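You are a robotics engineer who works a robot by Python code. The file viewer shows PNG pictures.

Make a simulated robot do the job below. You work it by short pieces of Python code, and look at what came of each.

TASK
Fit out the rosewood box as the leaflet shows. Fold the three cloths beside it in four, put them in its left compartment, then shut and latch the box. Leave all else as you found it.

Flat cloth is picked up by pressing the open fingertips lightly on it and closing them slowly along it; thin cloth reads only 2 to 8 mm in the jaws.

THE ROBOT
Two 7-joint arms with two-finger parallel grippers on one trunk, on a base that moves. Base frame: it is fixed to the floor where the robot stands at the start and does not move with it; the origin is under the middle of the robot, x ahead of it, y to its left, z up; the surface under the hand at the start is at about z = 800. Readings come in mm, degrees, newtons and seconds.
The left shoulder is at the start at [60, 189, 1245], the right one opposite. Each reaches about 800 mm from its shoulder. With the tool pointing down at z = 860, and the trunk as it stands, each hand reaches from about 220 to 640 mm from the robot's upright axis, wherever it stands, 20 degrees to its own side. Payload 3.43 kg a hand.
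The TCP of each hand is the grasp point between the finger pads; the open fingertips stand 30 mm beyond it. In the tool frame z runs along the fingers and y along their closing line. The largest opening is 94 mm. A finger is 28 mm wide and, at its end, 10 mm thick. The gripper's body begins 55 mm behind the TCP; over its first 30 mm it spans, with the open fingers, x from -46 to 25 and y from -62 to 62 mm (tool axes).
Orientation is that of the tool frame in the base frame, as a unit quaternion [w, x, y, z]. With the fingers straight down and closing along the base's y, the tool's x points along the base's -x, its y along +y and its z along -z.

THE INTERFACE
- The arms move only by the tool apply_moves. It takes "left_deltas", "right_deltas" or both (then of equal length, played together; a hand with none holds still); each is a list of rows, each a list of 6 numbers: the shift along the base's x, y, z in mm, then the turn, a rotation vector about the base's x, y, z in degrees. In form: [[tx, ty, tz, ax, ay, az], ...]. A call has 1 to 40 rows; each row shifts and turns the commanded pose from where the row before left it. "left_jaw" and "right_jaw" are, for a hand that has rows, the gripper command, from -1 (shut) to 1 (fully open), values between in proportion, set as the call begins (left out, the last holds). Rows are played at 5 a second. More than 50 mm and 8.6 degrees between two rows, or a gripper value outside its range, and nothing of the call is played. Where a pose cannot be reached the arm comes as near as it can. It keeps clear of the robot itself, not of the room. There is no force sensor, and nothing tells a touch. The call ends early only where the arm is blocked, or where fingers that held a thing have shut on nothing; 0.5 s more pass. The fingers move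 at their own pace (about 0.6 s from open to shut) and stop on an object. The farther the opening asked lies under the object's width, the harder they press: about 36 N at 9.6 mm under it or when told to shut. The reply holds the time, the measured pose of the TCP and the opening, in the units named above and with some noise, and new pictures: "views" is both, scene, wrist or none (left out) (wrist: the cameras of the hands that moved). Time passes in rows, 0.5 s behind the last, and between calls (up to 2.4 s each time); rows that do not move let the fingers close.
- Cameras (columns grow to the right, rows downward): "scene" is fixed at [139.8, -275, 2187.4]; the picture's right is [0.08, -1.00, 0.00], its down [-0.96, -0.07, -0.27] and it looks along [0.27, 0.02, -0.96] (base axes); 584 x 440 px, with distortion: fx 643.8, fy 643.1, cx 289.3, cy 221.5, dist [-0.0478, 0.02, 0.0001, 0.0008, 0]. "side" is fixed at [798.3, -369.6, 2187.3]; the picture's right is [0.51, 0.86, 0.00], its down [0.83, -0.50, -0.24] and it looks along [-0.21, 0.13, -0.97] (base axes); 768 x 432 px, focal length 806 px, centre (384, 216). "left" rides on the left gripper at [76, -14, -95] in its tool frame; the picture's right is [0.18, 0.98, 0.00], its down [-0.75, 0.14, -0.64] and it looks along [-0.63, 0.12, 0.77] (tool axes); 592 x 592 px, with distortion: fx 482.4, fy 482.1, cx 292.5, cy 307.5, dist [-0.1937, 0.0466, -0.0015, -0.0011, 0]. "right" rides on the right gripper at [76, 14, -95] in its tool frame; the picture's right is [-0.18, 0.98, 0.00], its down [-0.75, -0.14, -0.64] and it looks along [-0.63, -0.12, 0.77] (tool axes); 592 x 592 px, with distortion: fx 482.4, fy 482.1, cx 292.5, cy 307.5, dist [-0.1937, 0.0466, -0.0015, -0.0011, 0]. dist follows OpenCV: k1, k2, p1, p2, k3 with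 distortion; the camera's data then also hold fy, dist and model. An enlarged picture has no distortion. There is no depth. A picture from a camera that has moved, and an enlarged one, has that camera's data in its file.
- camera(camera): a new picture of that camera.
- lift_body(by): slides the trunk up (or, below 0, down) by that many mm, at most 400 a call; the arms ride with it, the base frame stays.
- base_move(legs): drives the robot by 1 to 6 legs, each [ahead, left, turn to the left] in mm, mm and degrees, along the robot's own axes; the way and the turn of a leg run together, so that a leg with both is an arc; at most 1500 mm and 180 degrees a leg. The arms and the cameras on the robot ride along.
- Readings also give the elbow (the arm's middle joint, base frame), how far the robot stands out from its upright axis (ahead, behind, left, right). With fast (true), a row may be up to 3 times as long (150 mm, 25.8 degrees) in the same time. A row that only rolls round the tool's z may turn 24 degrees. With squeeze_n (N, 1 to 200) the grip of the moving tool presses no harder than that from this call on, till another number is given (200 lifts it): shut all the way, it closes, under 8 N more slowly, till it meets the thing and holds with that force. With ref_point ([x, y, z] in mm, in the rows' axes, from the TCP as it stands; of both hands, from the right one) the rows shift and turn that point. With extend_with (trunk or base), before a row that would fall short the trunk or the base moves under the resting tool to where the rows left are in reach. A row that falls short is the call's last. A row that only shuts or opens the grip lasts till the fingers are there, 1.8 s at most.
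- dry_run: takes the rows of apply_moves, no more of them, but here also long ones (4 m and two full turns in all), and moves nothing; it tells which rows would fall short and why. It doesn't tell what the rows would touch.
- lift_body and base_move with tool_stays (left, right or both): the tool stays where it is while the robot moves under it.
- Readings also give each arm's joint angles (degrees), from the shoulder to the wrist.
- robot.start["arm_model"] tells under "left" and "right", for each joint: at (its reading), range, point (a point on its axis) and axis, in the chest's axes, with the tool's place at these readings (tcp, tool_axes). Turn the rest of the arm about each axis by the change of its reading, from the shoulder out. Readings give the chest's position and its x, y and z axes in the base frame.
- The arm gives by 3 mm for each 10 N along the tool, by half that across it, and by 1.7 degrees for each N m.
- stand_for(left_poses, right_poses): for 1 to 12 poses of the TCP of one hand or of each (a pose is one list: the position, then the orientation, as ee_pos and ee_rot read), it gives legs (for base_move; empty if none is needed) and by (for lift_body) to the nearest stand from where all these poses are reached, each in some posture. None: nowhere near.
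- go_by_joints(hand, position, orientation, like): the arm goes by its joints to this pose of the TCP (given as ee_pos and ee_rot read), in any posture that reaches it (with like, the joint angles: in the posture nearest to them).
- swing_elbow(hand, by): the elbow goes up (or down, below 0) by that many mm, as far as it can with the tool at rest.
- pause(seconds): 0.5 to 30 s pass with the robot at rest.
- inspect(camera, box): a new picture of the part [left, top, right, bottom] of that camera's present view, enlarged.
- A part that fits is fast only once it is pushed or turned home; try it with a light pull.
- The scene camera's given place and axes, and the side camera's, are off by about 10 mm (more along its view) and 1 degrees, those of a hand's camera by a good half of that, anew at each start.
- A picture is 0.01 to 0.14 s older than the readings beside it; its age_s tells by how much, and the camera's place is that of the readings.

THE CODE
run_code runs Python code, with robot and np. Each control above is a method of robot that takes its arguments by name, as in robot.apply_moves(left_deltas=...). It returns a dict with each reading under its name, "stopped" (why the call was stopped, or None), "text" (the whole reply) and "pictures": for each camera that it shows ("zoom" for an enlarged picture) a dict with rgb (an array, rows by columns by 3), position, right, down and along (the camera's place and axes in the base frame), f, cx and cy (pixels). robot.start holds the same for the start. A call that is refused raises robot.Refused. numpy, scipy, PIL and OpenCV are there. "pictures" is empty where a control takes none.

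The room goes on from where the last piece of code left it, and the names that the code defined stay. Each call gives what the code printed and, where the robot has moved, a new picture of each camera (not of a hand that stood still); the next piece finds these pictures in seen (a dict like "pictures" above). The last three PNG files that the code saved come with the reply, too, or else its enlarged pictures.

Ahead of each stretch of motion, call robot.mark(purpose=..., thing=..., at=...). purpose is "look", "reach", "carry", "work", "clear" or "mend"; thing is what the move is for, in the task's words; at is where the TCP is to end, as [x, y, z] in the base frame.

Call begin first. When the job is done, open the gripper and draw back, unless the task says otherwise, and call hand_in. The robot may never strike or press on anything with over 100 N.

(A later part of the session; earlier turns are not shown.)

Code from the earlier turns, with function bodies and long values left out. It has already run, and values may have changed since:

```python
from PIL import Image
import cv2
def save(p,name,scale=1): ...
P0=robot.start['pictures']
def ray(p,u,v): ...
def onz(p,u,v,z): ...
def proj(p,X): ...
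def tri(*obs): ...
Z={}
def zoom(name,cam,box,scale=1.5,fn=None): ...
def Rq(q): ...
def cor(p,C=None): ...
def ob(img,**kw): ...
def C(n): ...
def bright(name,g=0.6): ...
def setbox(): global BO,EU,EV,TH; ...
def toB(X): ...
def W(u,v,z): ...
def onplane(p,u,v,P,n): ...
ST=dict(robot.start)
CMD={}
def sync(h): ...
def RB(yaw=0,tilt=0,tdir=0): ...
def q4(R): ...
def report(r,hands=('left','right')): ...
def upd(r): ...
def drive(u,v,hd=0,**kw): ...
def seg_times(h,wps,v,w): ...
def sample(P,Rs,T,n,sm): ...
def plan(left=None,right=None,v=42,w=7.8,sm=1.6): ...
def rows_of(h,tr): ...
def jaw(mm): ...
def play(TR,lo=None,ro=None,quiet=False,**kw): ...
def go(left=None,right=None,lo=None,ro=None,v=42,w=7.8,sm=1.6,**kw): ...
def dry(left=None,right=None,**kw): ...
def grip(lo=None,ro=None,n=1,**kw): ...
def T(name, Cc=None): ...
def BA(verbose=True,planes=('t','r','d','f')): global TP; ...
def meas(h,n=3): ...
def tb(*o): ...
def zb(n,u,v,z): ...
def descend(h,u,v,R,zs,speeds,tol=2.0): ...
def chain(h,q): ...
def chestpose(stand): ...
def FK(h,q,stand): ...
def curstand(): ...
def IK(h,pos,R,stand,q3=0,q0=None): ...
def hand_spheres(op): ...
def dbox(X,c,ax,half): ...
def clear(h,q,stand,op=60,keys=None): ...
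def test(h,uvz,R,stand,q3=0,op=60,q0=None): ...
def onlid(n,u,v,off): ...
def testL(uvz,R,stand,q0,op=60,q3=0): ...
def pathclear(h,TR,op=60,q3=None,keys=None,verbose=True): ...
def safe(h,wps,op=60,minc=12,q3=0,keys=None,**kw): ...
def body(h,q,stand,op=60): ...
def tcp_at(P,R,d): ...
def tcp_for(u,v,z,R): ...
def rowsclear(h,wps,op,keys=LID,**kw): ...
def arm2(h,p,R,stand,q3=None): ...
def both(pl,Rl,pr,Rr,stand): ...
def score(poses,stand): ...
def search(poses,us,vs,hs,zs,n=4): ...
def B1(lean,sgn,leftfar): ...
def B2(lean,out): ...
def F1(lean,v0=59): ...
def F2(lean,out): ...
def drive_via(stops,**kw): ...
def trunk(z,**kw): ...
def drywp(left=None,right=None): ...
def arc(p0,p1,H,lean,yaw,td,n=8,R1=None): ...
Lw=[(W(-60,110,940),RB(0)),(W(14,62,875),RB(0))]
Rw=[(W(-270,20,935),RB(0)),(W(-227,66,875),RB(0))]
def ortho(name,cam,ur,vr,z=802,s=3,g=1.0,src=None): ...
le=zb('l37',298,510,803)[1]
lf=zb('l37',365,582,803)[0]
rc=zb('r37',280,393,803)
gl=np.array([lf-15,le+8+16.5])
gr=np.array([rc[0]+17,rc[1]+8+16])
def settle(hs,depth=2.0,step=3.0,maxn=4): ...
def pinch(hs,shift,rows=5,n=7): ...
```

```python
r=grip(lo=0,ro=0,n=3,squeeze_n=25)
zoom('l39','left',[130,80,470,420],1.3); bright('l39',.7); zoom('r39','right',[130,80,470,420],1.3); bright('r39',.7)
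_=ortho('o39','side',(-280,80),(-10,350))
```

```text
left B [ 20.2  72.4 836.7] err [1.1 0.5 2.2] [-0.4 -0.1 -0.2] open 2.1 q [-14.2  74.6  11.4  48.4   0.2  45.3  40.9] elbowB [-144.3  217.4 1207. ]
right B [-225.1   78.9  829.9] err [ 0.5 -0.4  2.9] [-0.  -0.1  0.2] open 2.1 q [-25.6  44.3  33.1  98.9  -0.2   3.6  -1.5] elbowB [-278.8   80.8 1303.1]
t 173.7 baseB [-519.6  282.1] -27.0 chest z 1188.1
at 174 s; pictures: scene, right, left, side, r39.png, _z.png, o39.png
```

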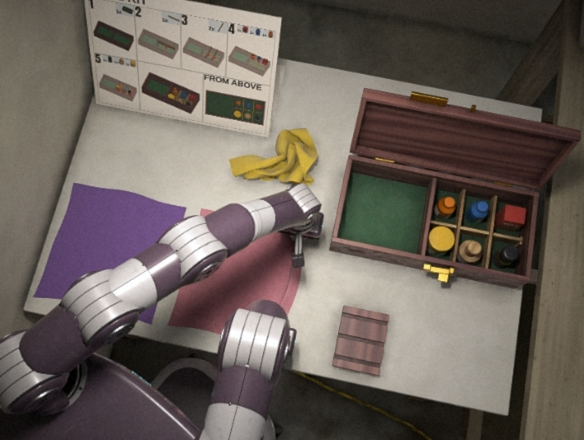

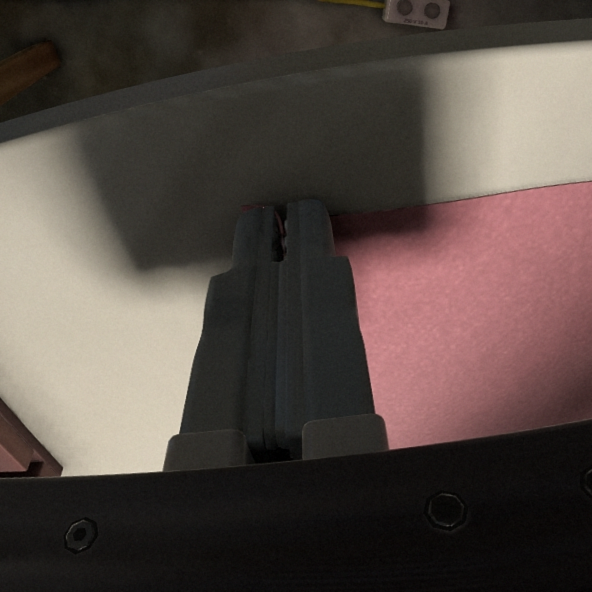

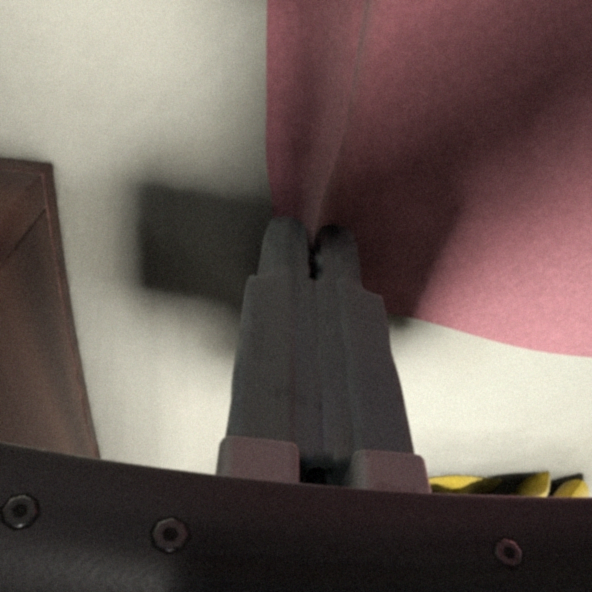

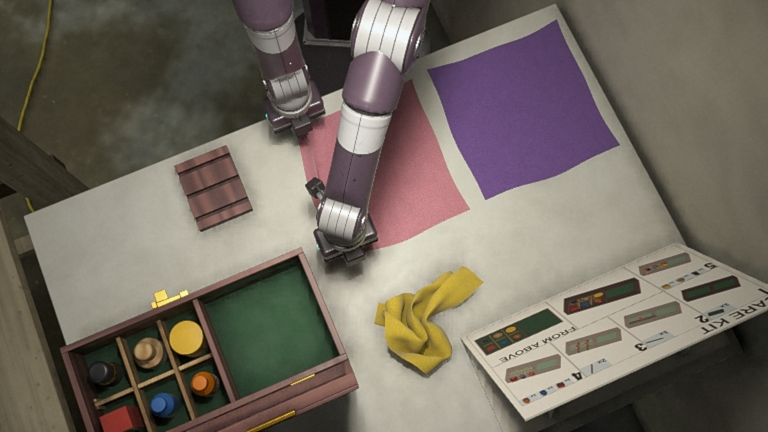

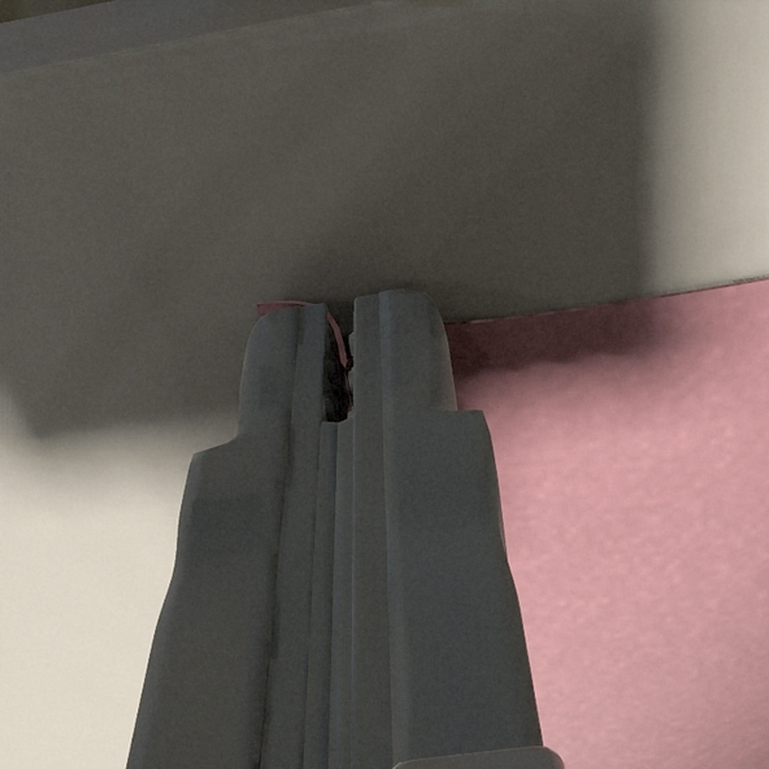

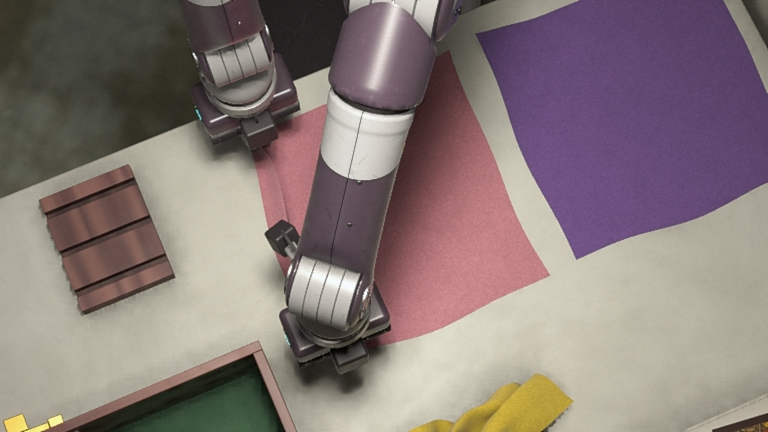

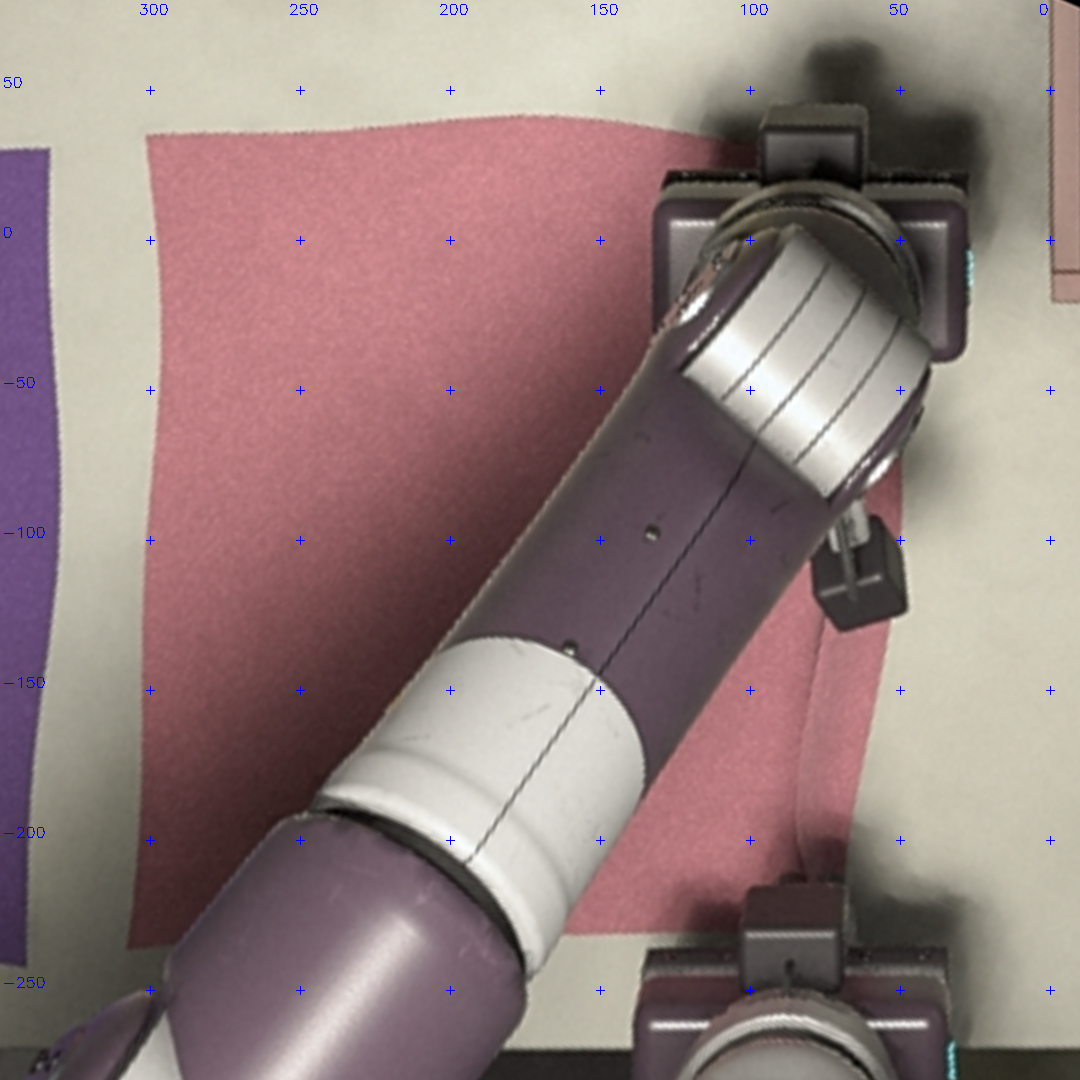

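```python
def zoomq(name,cam,box):
    r=robot.inspect(camera=cam,box=list(box)); p=dict(r['pictures']['zoom']); p['cam']=cam; Z[name]=p; return p
_zoom=zoom
def zoom(name,cam,box,scale=1.5,fn=None):
    return zoomq(name,cam,box) if fn=='/tmp/_z.png' else _zoom(name,cam,box,scale,fn)
def tipP(u,v,z,R): return W(u,v,z)-R.apply([0,0,30])
def tipB(h,meas=False):
    p,R=(np.array(ST[h+'_ee_pos']),Rq(ST[h+'_ee_rot'])) if meas else CMD[h]; return toB(p+R.apply([0,0,30]))
def tiparc(p0,p1,H,Rf,n=12,v=22,pw=1.6):
    out=[]
    for s in np.linspace(-1,1,n+1)[1:]:
        f=(s+1)/2; p=np.array(p0)*(1-f)+np.array(p1)*f+[0,0,H*(1-abs(s)**pw)]; R=Rf(f); out.append((tipP(*p,R),R,v))
    return out
Rf=lambda f:RB(0,15*f,-90)
a=tipB('left')+[0,0,2]; b=tipB('right')+[0,0,3]
eL=(a[0]+1,260,813); eR=(b[0]+2,266,809)
Lw=tiparc(a,eL,85,Rf); Rw=tiparc(b,eR,85,Rf)
if drywp(Lw,Rw):
    robot.mark(purpose='work',thing='pink cloth',at=Lw[-1][0].tolist())
    r=go(Lw,Rw)
    zoom('l40','left',[0,0,592,480],1.4); bright('l40',.7); zoom('r40','right',[0,0,592,480],1.4); bright('r40',.7)
    _=ortho('o40','side',(-280,80),(50,380))
```

```text
every row is in reach
left B [ 20.2 267.8 841.8] err [ 0.  -0.  -0.2] [ 0.  -0.1 -0.2] open 2.1 q [ 12.5  46.4  38.2  72.9  39.1  23.2 -21.8] elbowB [-112.6  354.1 1278. ]
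right B [-223.4  273.8  838.1] err [0.2 0.  0.1] [0.  0.1 0.1] open 2.1 q [-63.2  48.2  34.6  77.3 -23.9  31.1  57.8] elbowB [-325.8  253.1 1280.1]
t 177.7 baseB [-519.6  282.1] -27.0 chest z 1188.1
at 178 s; pictures: scene, right, left, side, l40.png, r40.png, o40.png
```

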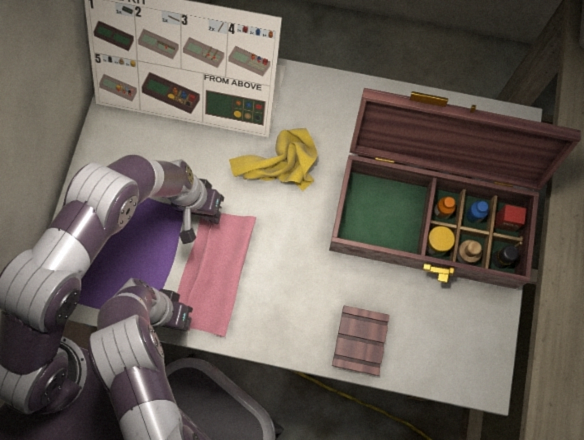

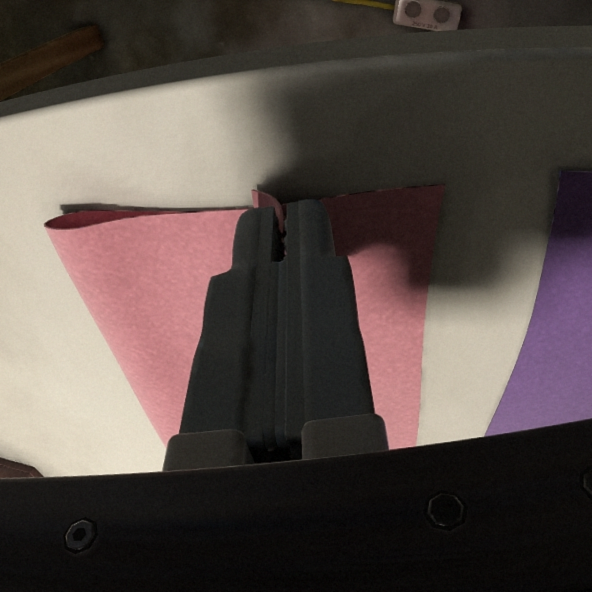

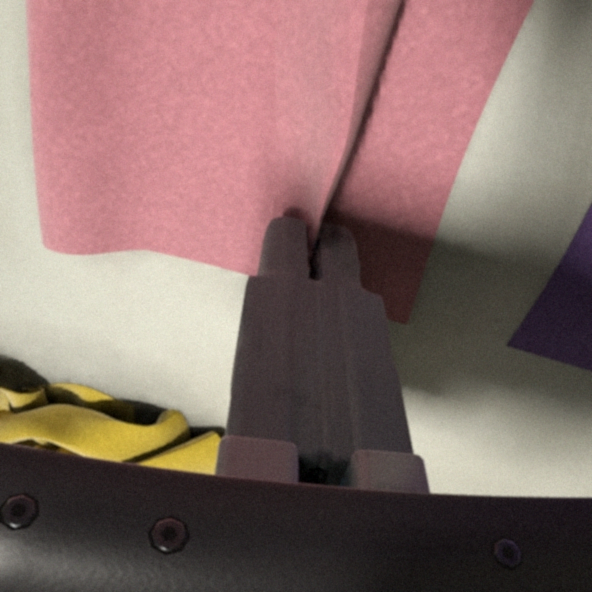

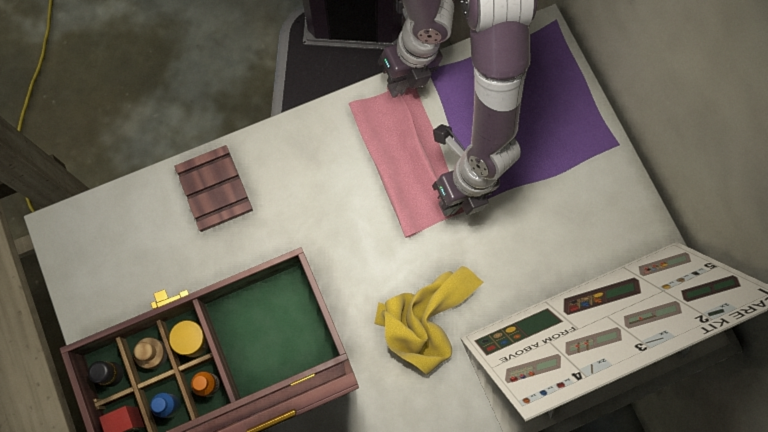

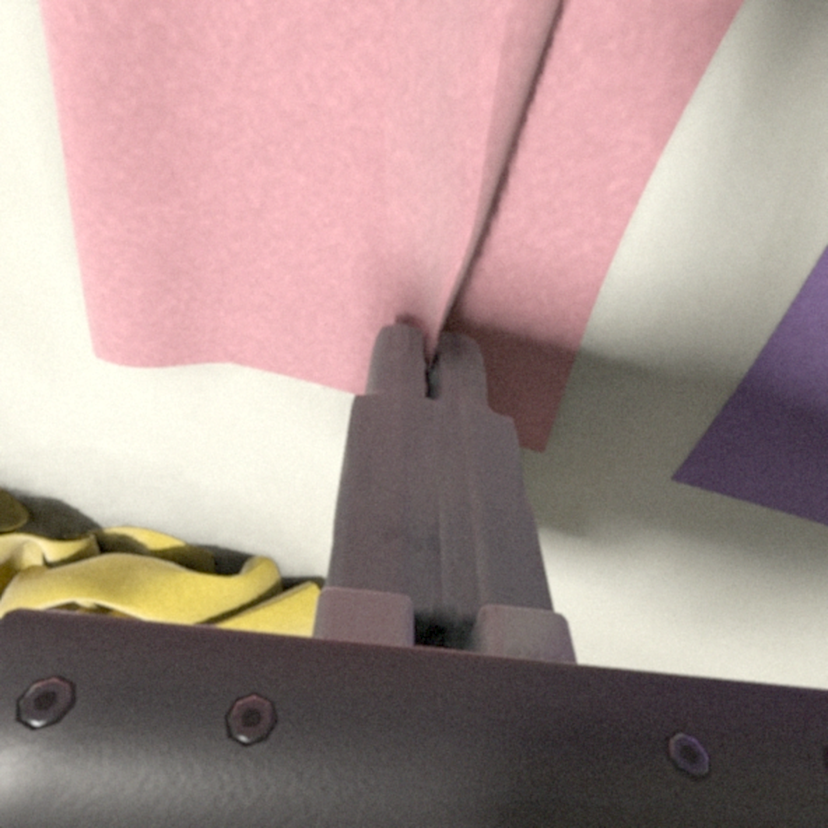

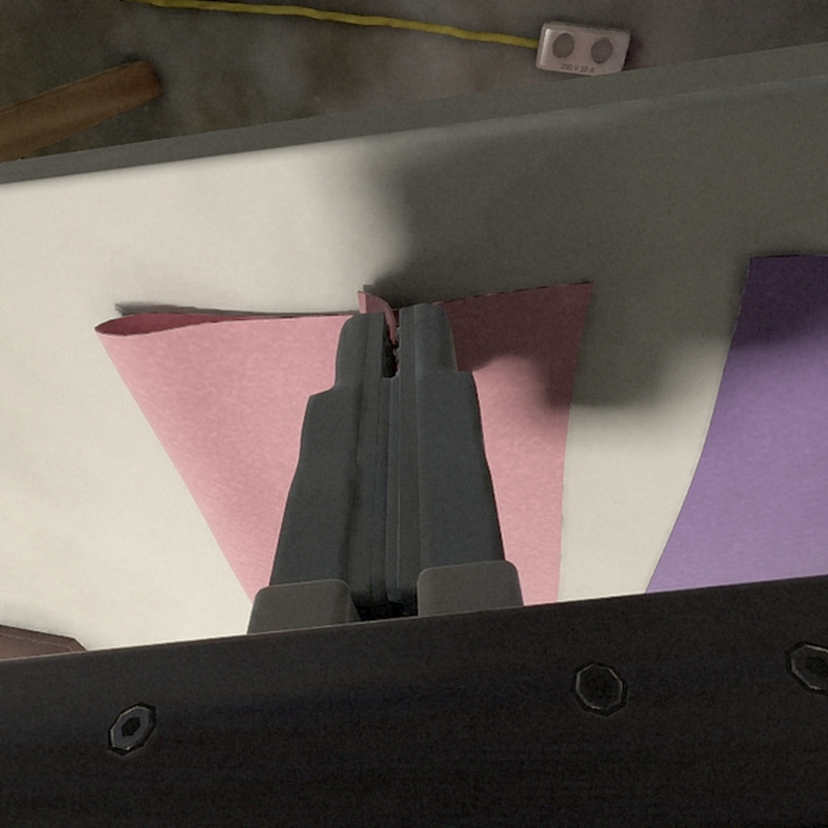

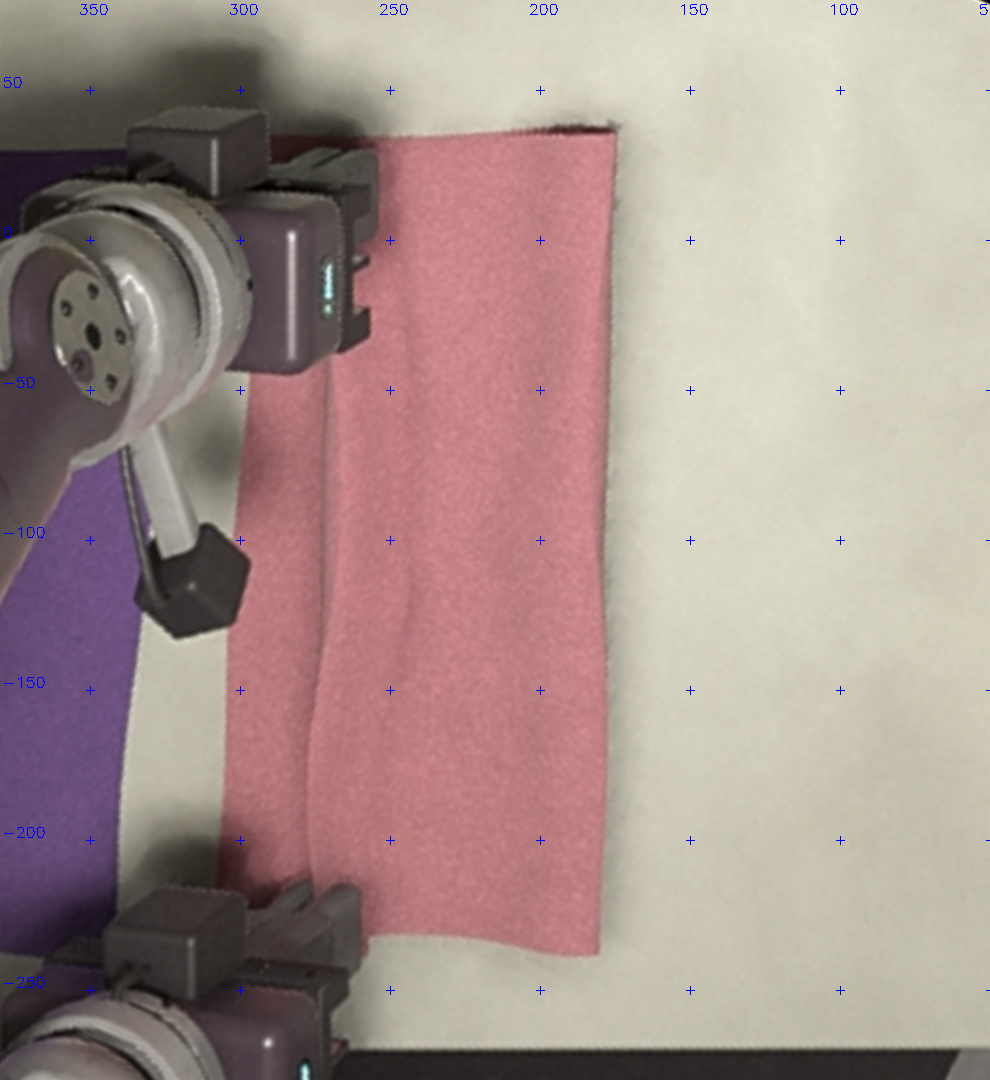

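```python
print(tipB('left'), tipB('right'), curstand())
print({k:(v if not isinstance(v,dict) else '...') for k,v in ST.items() if k not in ('text','pictures')})
```

```text
[ 20.2 260.  813. ] [-223.6  266.   809. ] (np.float64(-517.077751191578), np.float64(284.30232914109416), np.float64(-27.047383121553487), np.float64(1188.1))
{'stopped': None, 'time': 177.7, 'left_ee_pos': [536.9, -77.8, 841.8], 'left_ee_rot': [-0.008, 0.07, 0.989, -0.13], 'left_opening': 2.1, 'left_joint angles': [12.5, 46.4, 38.2, 72.9, 39.1, 23.2, -21.8], 'left_elbow': [417.1, 25.9, 1278.0], 'right_ee_pos': [296.4, -38.5, 838.1], 'right_ee_rot': [-0.01, 0.067, 0.989, -0.13], 'right_opening': 2.1, 'right_joint angles': [-63.2, 48.2, 34.6, 77.3, -23.9, 31.1, 57.8], 'right_elbow': [192.1, -45.0, 1280.1], 'trunk travel left (down, up)': [-763.0, 227.0], 'robot x, y, heading': [4.1, 10.2, -34.9], 'stands out': [530.0, 260.0, 340.0, 280.0], 'chest position': [6.9, 12.0, 1188.1], 'chest axes': [[0.8192, -0.5734, -0.0015], [0.5734, 0.8192, -0.0014], [0.0021, 0.0003, 1.0]], 'arm_model': '...', "left joints allow a turn about the tool's z of": [160.0, -200.0], "right joints allow a turn about the tool's z of": [120.0, -230.0]}
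at 178 s; pictures: none, as the robot has not moved
```

```python
r=robot.camera(camera='scene'); 
from PIL import Image
Image.fromarray(r['pictures']['scene']['rgb']).resize((1168,880),Image.LANCZOS).save('sc.png')
r=robot.camera(camera='side'); 
Image.fromarray(r['pictures']['side']['rgb']).resize((1536,864),Image.LANCZOS).save('sd.png')
r=robot.camera(camera='right'); 
Image.fromarray(r['pictures']['right']['rgb']).resize((888,888),Image.LANCZOS).save('rr.png')
import dis
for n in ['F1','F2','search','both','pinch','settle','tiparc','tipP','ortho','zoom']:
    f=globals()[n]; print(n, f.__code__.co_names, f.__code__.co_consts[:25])
```

```text
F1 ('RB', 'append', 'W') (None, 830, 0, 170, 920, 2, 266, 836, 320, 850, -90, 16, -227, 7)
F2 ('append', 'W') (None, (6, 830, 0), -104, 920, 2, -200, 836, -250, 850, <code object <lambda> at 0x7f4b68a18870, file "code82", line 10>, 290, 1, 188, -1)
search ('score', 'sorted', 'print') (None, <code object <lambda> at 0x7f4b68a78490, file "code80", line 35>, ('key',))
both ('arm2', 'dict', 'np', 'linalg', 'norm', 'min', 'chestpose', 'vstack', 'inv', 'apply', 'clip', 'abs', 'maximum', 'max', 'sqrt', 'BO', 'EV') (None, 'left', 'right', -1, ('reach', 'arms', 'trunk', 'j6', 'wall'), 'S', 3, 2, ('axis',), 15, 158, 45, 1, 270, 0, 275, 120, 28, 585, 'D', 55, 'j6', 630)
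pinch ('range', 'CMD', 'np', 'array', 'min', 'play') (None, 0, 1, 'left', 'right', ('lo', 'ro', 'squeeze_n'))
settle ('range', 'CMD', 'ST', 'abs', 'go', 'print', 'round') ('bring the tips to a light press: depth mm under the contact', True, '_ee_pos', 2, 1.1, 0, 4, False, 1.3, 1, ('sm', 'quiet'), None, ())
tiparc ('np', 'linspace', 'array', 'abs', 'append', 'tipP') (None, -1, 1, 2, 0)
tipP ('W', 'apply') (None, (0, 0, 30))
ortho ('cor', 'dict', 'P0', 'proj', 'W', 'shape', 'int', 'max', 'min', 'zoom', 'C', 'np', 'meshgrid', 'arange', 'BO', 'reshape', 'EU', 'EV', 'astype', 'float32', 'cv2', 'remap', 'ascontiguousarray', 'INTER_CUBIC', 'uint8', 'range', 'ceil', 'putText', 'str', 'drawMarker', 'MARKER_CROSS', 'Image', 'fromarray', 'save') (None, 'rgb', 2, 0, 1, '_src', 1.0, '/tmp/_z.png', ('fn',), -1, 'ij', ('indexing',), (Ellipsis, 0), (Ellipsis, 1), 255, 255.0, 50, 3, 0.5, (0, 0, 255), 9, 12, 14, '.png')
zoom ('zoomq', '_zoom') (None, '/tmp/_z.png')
at 178 s; pictures: sc.png, sd.png, rr.png
```

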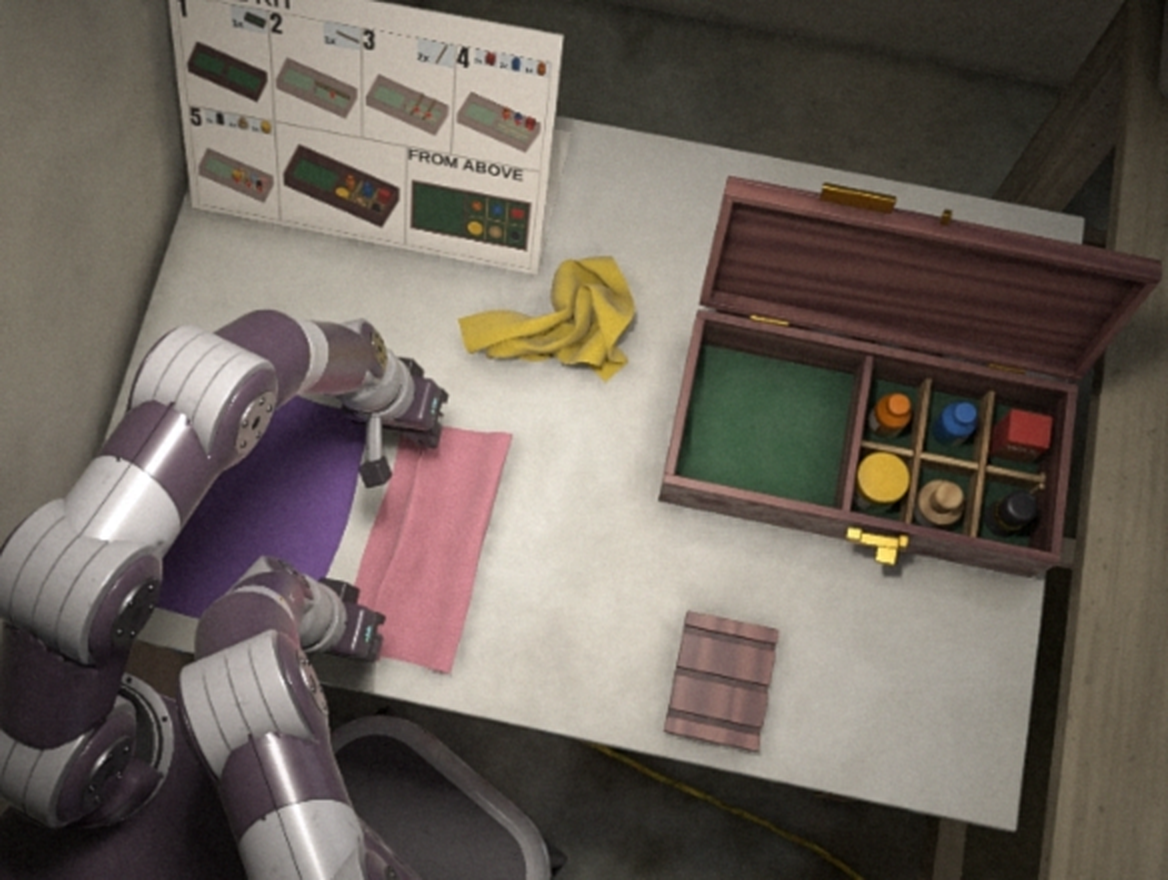

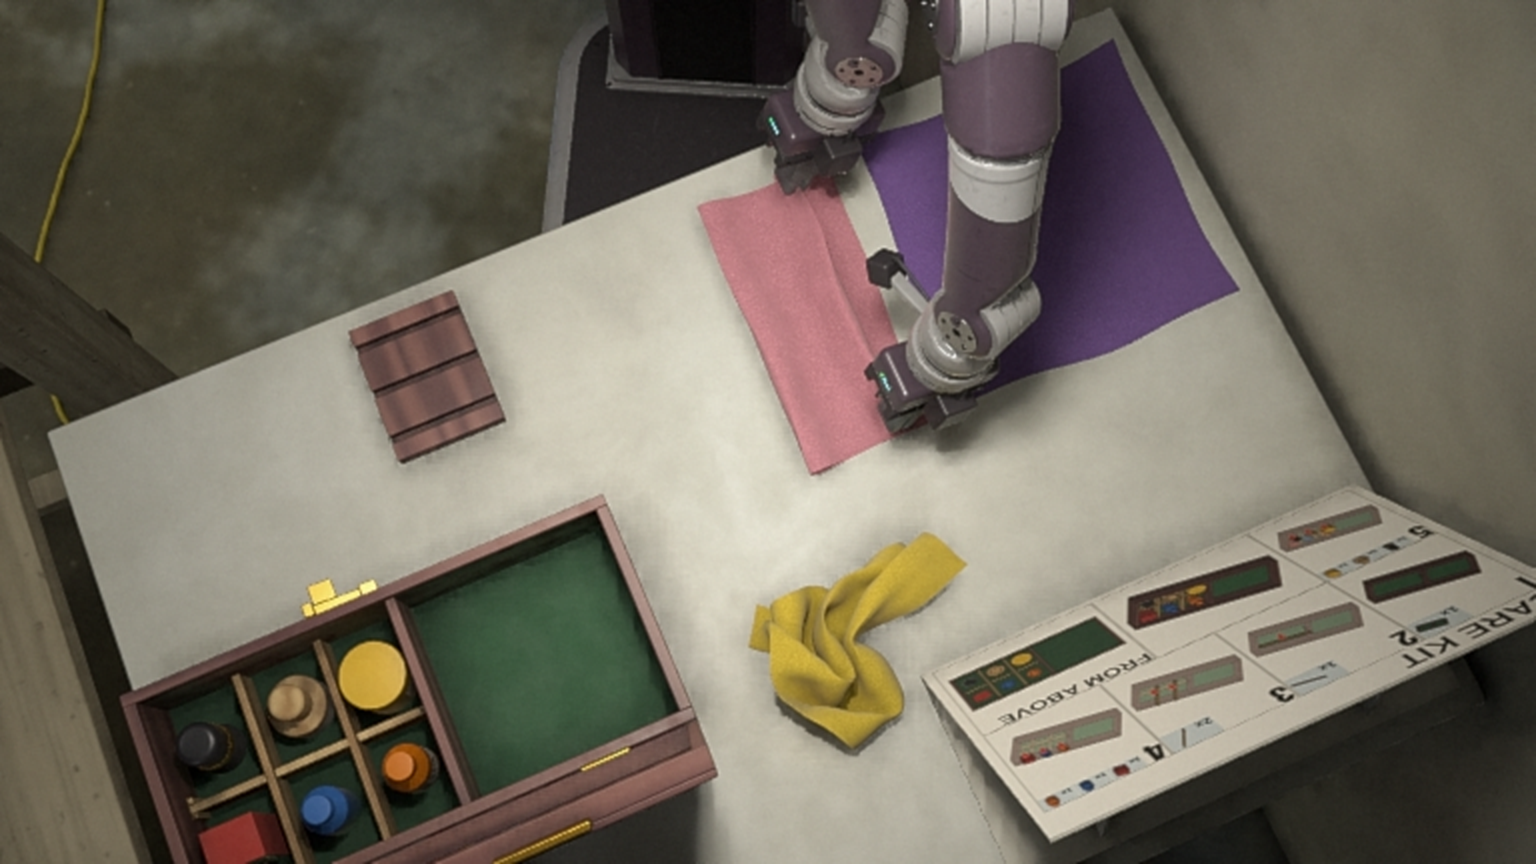

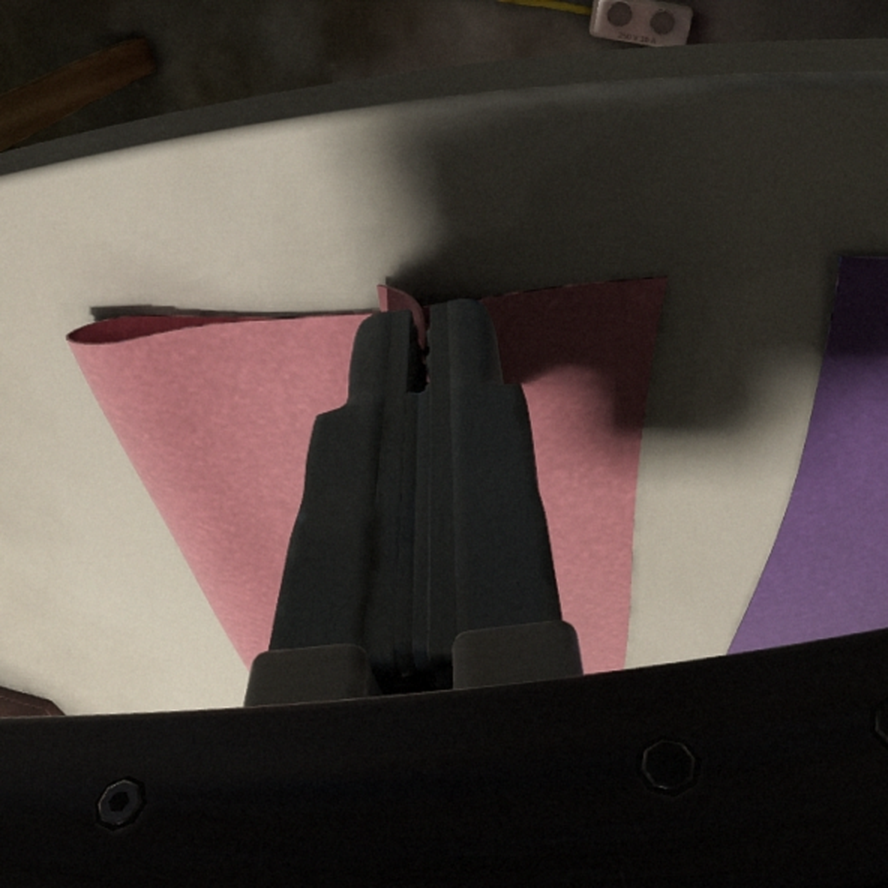

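```python
R15=RB(0,15,-90); R5=RB(0,5,-90)
L=[(tipP(20,274,816,R15),R15,8),(tipP(20,304,820,R15),R15,14),(tipP(22,296,875,R5),R5,24)]
Rr=[(tipP(-223,280,812,R15),R15,8),(tipP(-222,310,816,R15),R15,14),(tipP(-195,290,875,R5),R5,24)]
print(drywp(left=L,right=Rr))
```

```text
every row is in reach
True
at 178 s; pictures: scene, side
```

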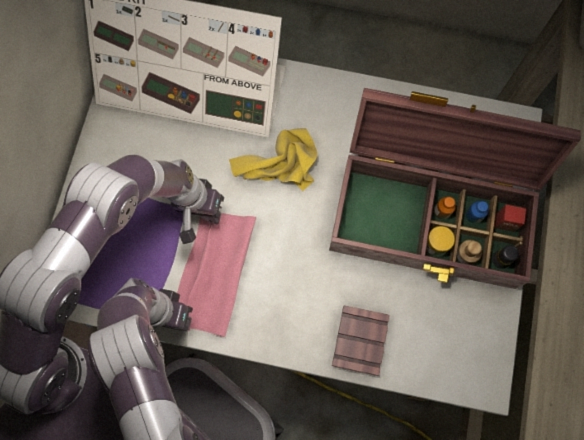

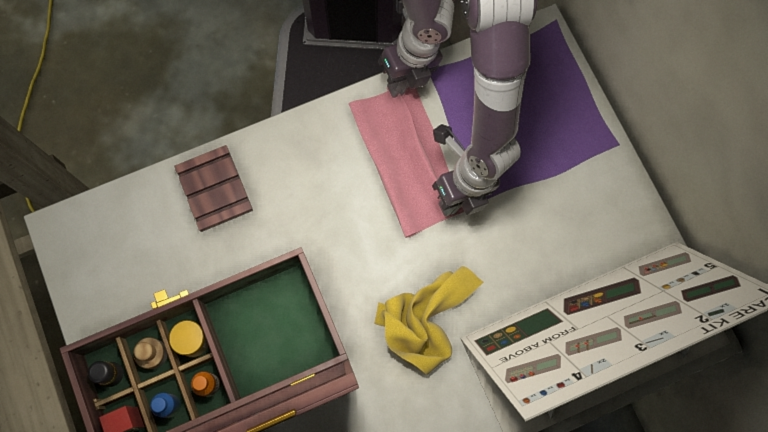

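```python
robot.mark(purpose='clear',thing='pink cloth',at=[float(x) for x in L[-1][0]])
go(left=L,right=Rr,lo=40,ro=40,sm=1.0)
print(tipB('left'),tipB('right'))
ortho('o1','side',(-290,80),(120,400),s=3)
ortho('o2','scene',(-290,80),(120,400),s=3)
```

```text
left B [ 22.6 299.3 904.4] err [ 0.7  0.6 -0.5] [ 0.2  0.1 -0.1] open 40.0 q [12.  39.5 29.6 83.9 10.6 26.2  5.6] elbowB [-127.2  356.3 1335. ]
right B [-194.5  292.6  904.5] err [ 0.5 -0.1 -0.4] [-0.1 -0.3 -0.1] open 40.0 q [-59.1  39.2  30.9  82.1  -8.7  30.4  39.6] elbowB [-330.6  227.2 1333. ]
t 180.2 baseB [-519.6  282.1] -27.0 chest z 1188.1
[ 22. 296. 875.] [-195.  290.  875.]
at 180 s; pictures: scene, right, left, side, o1.png, o2.png
```

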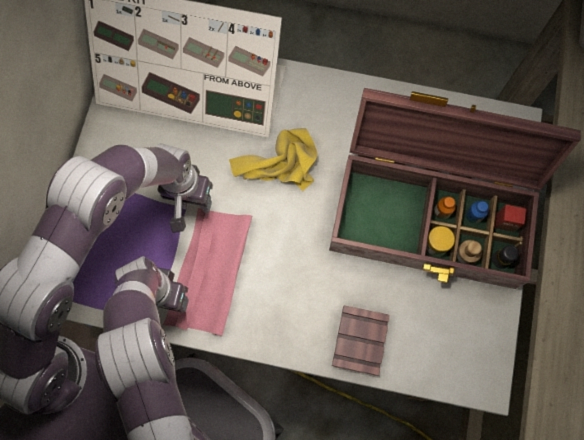

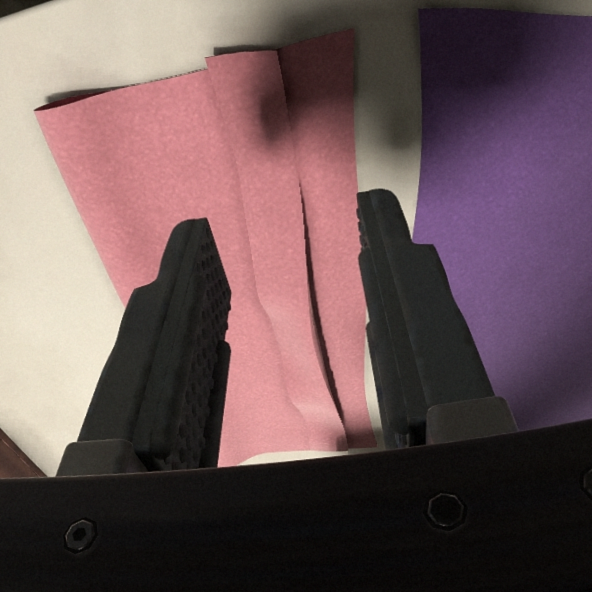

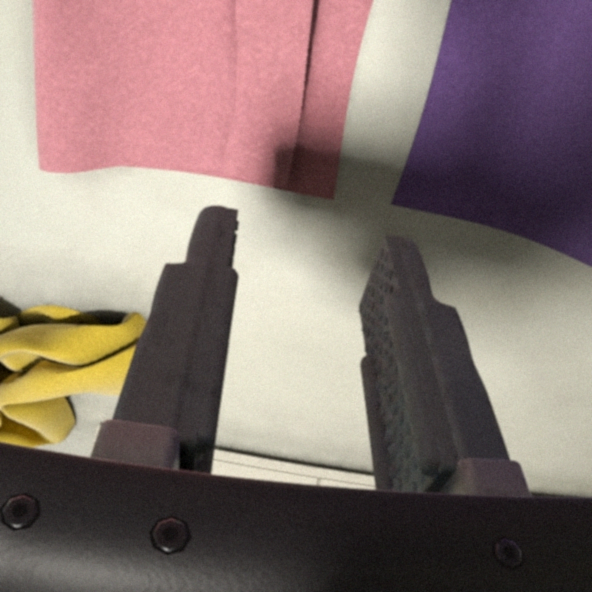

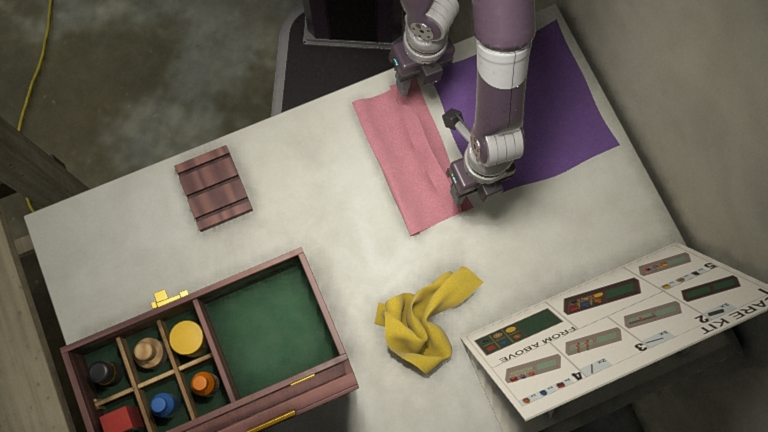

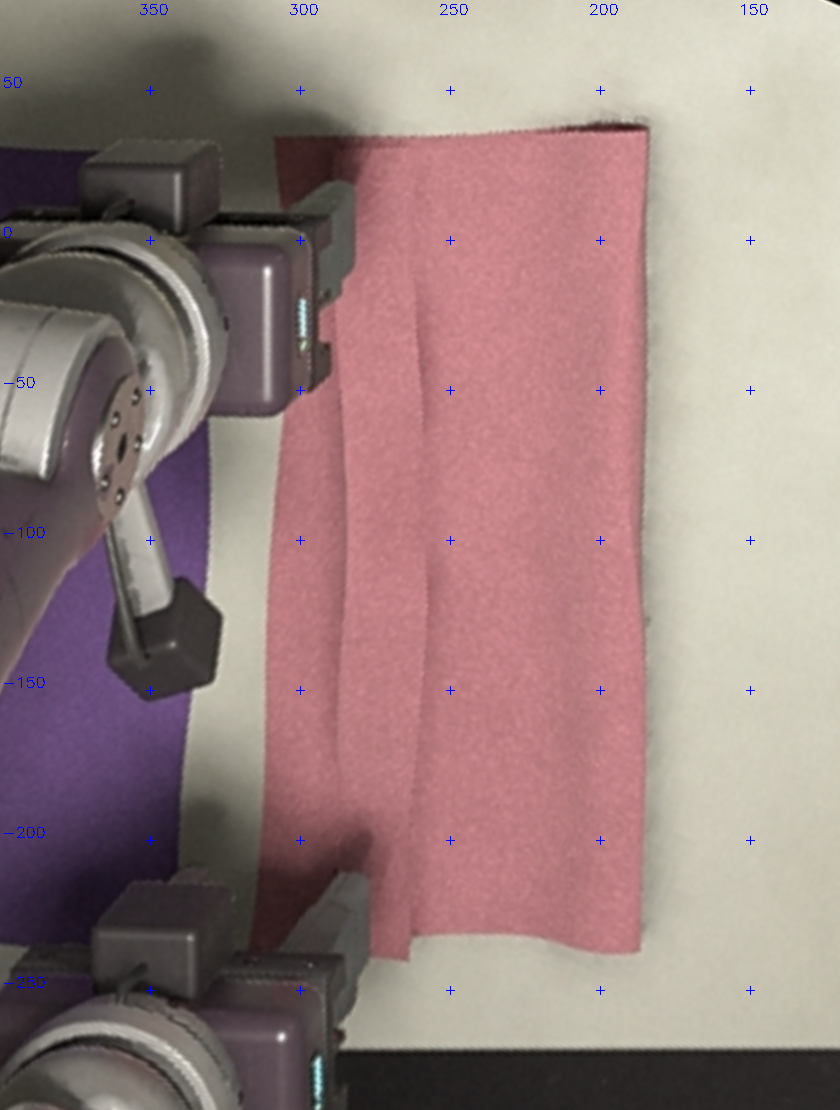

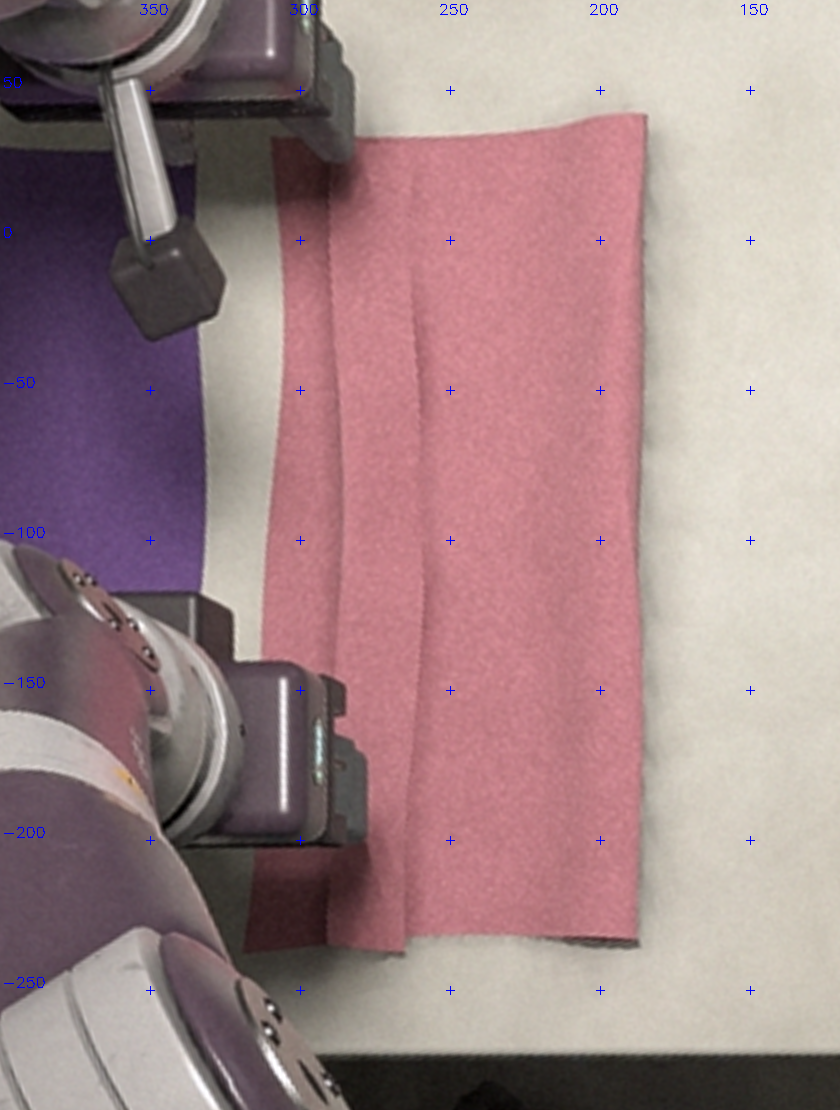

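```python
zoom('z1','right',[150,10,390,250],1.6); bright('z1',0.8)
zoom('z2','right',[200,250,420,470],1.6); bright('z2',0.8)
zoom('z3','left',[170,0,400,230],1.6); bright('z3',0.9)
```

```text
at 180 s; pictures: z1.png, z2.png, z3.png
```

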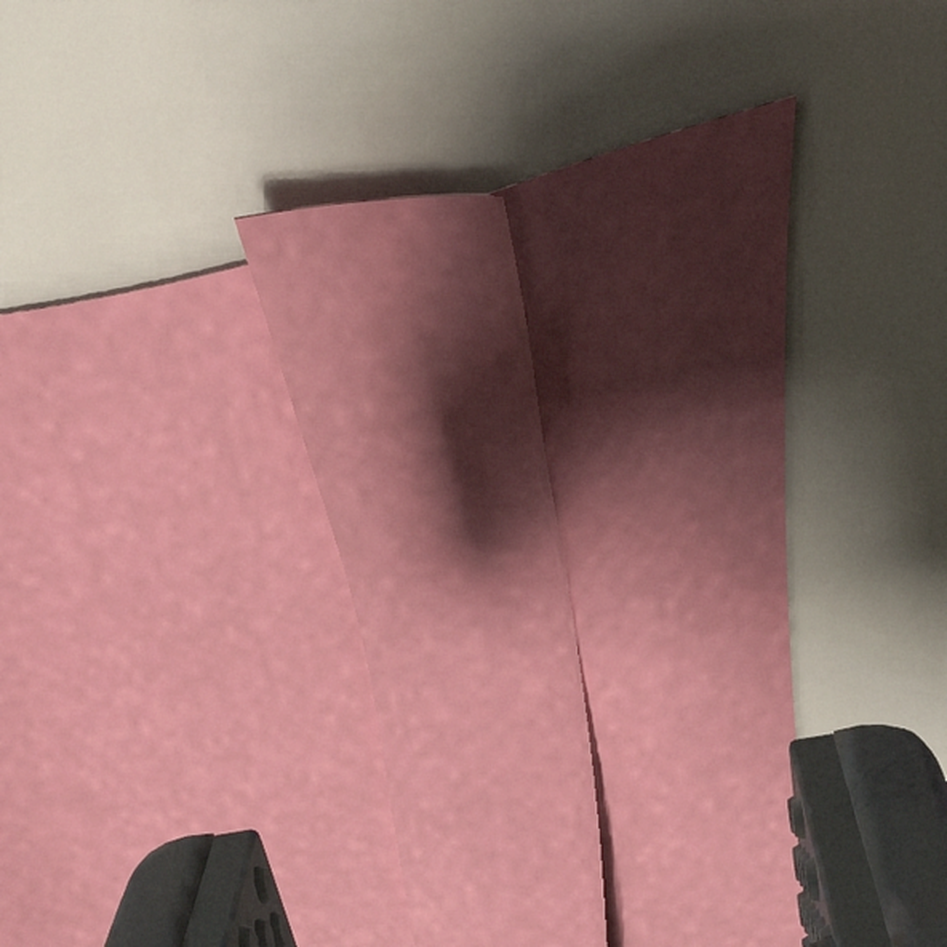

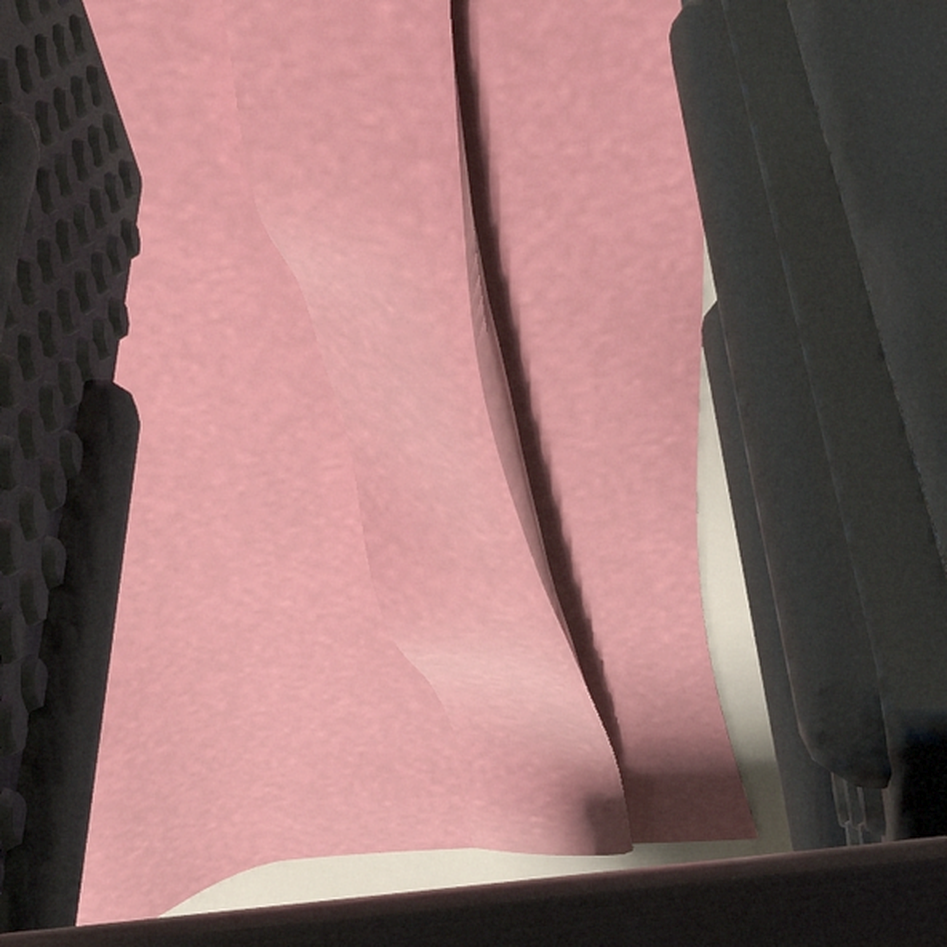

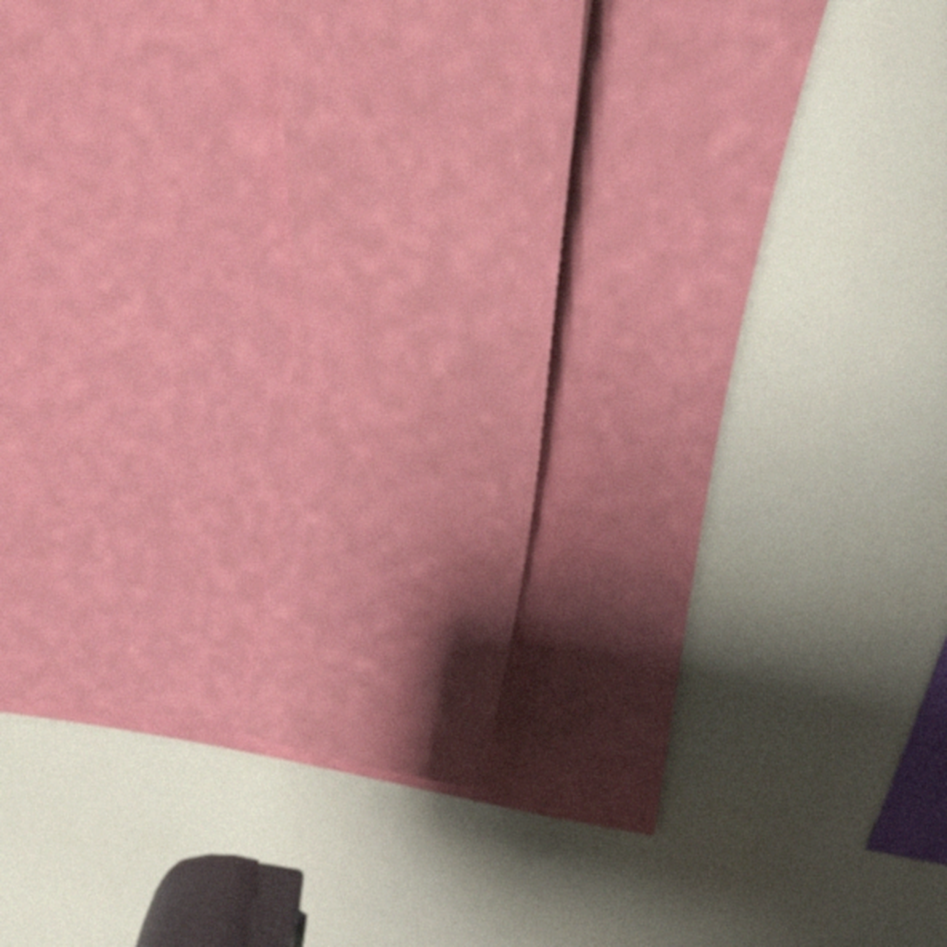

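```python
zoom('z1','right',[20,40,220,160],1.6); bright('z1',0.6)
zoom('z2','left',[0,290,170,460],1.6); bright('z2',0.9)
zoom('z3','side',[365,255,495,385],1.6); bright('z3',0.9)
```

```text
at 180 s; pictures: z1.png, z2.png, z3.png
```

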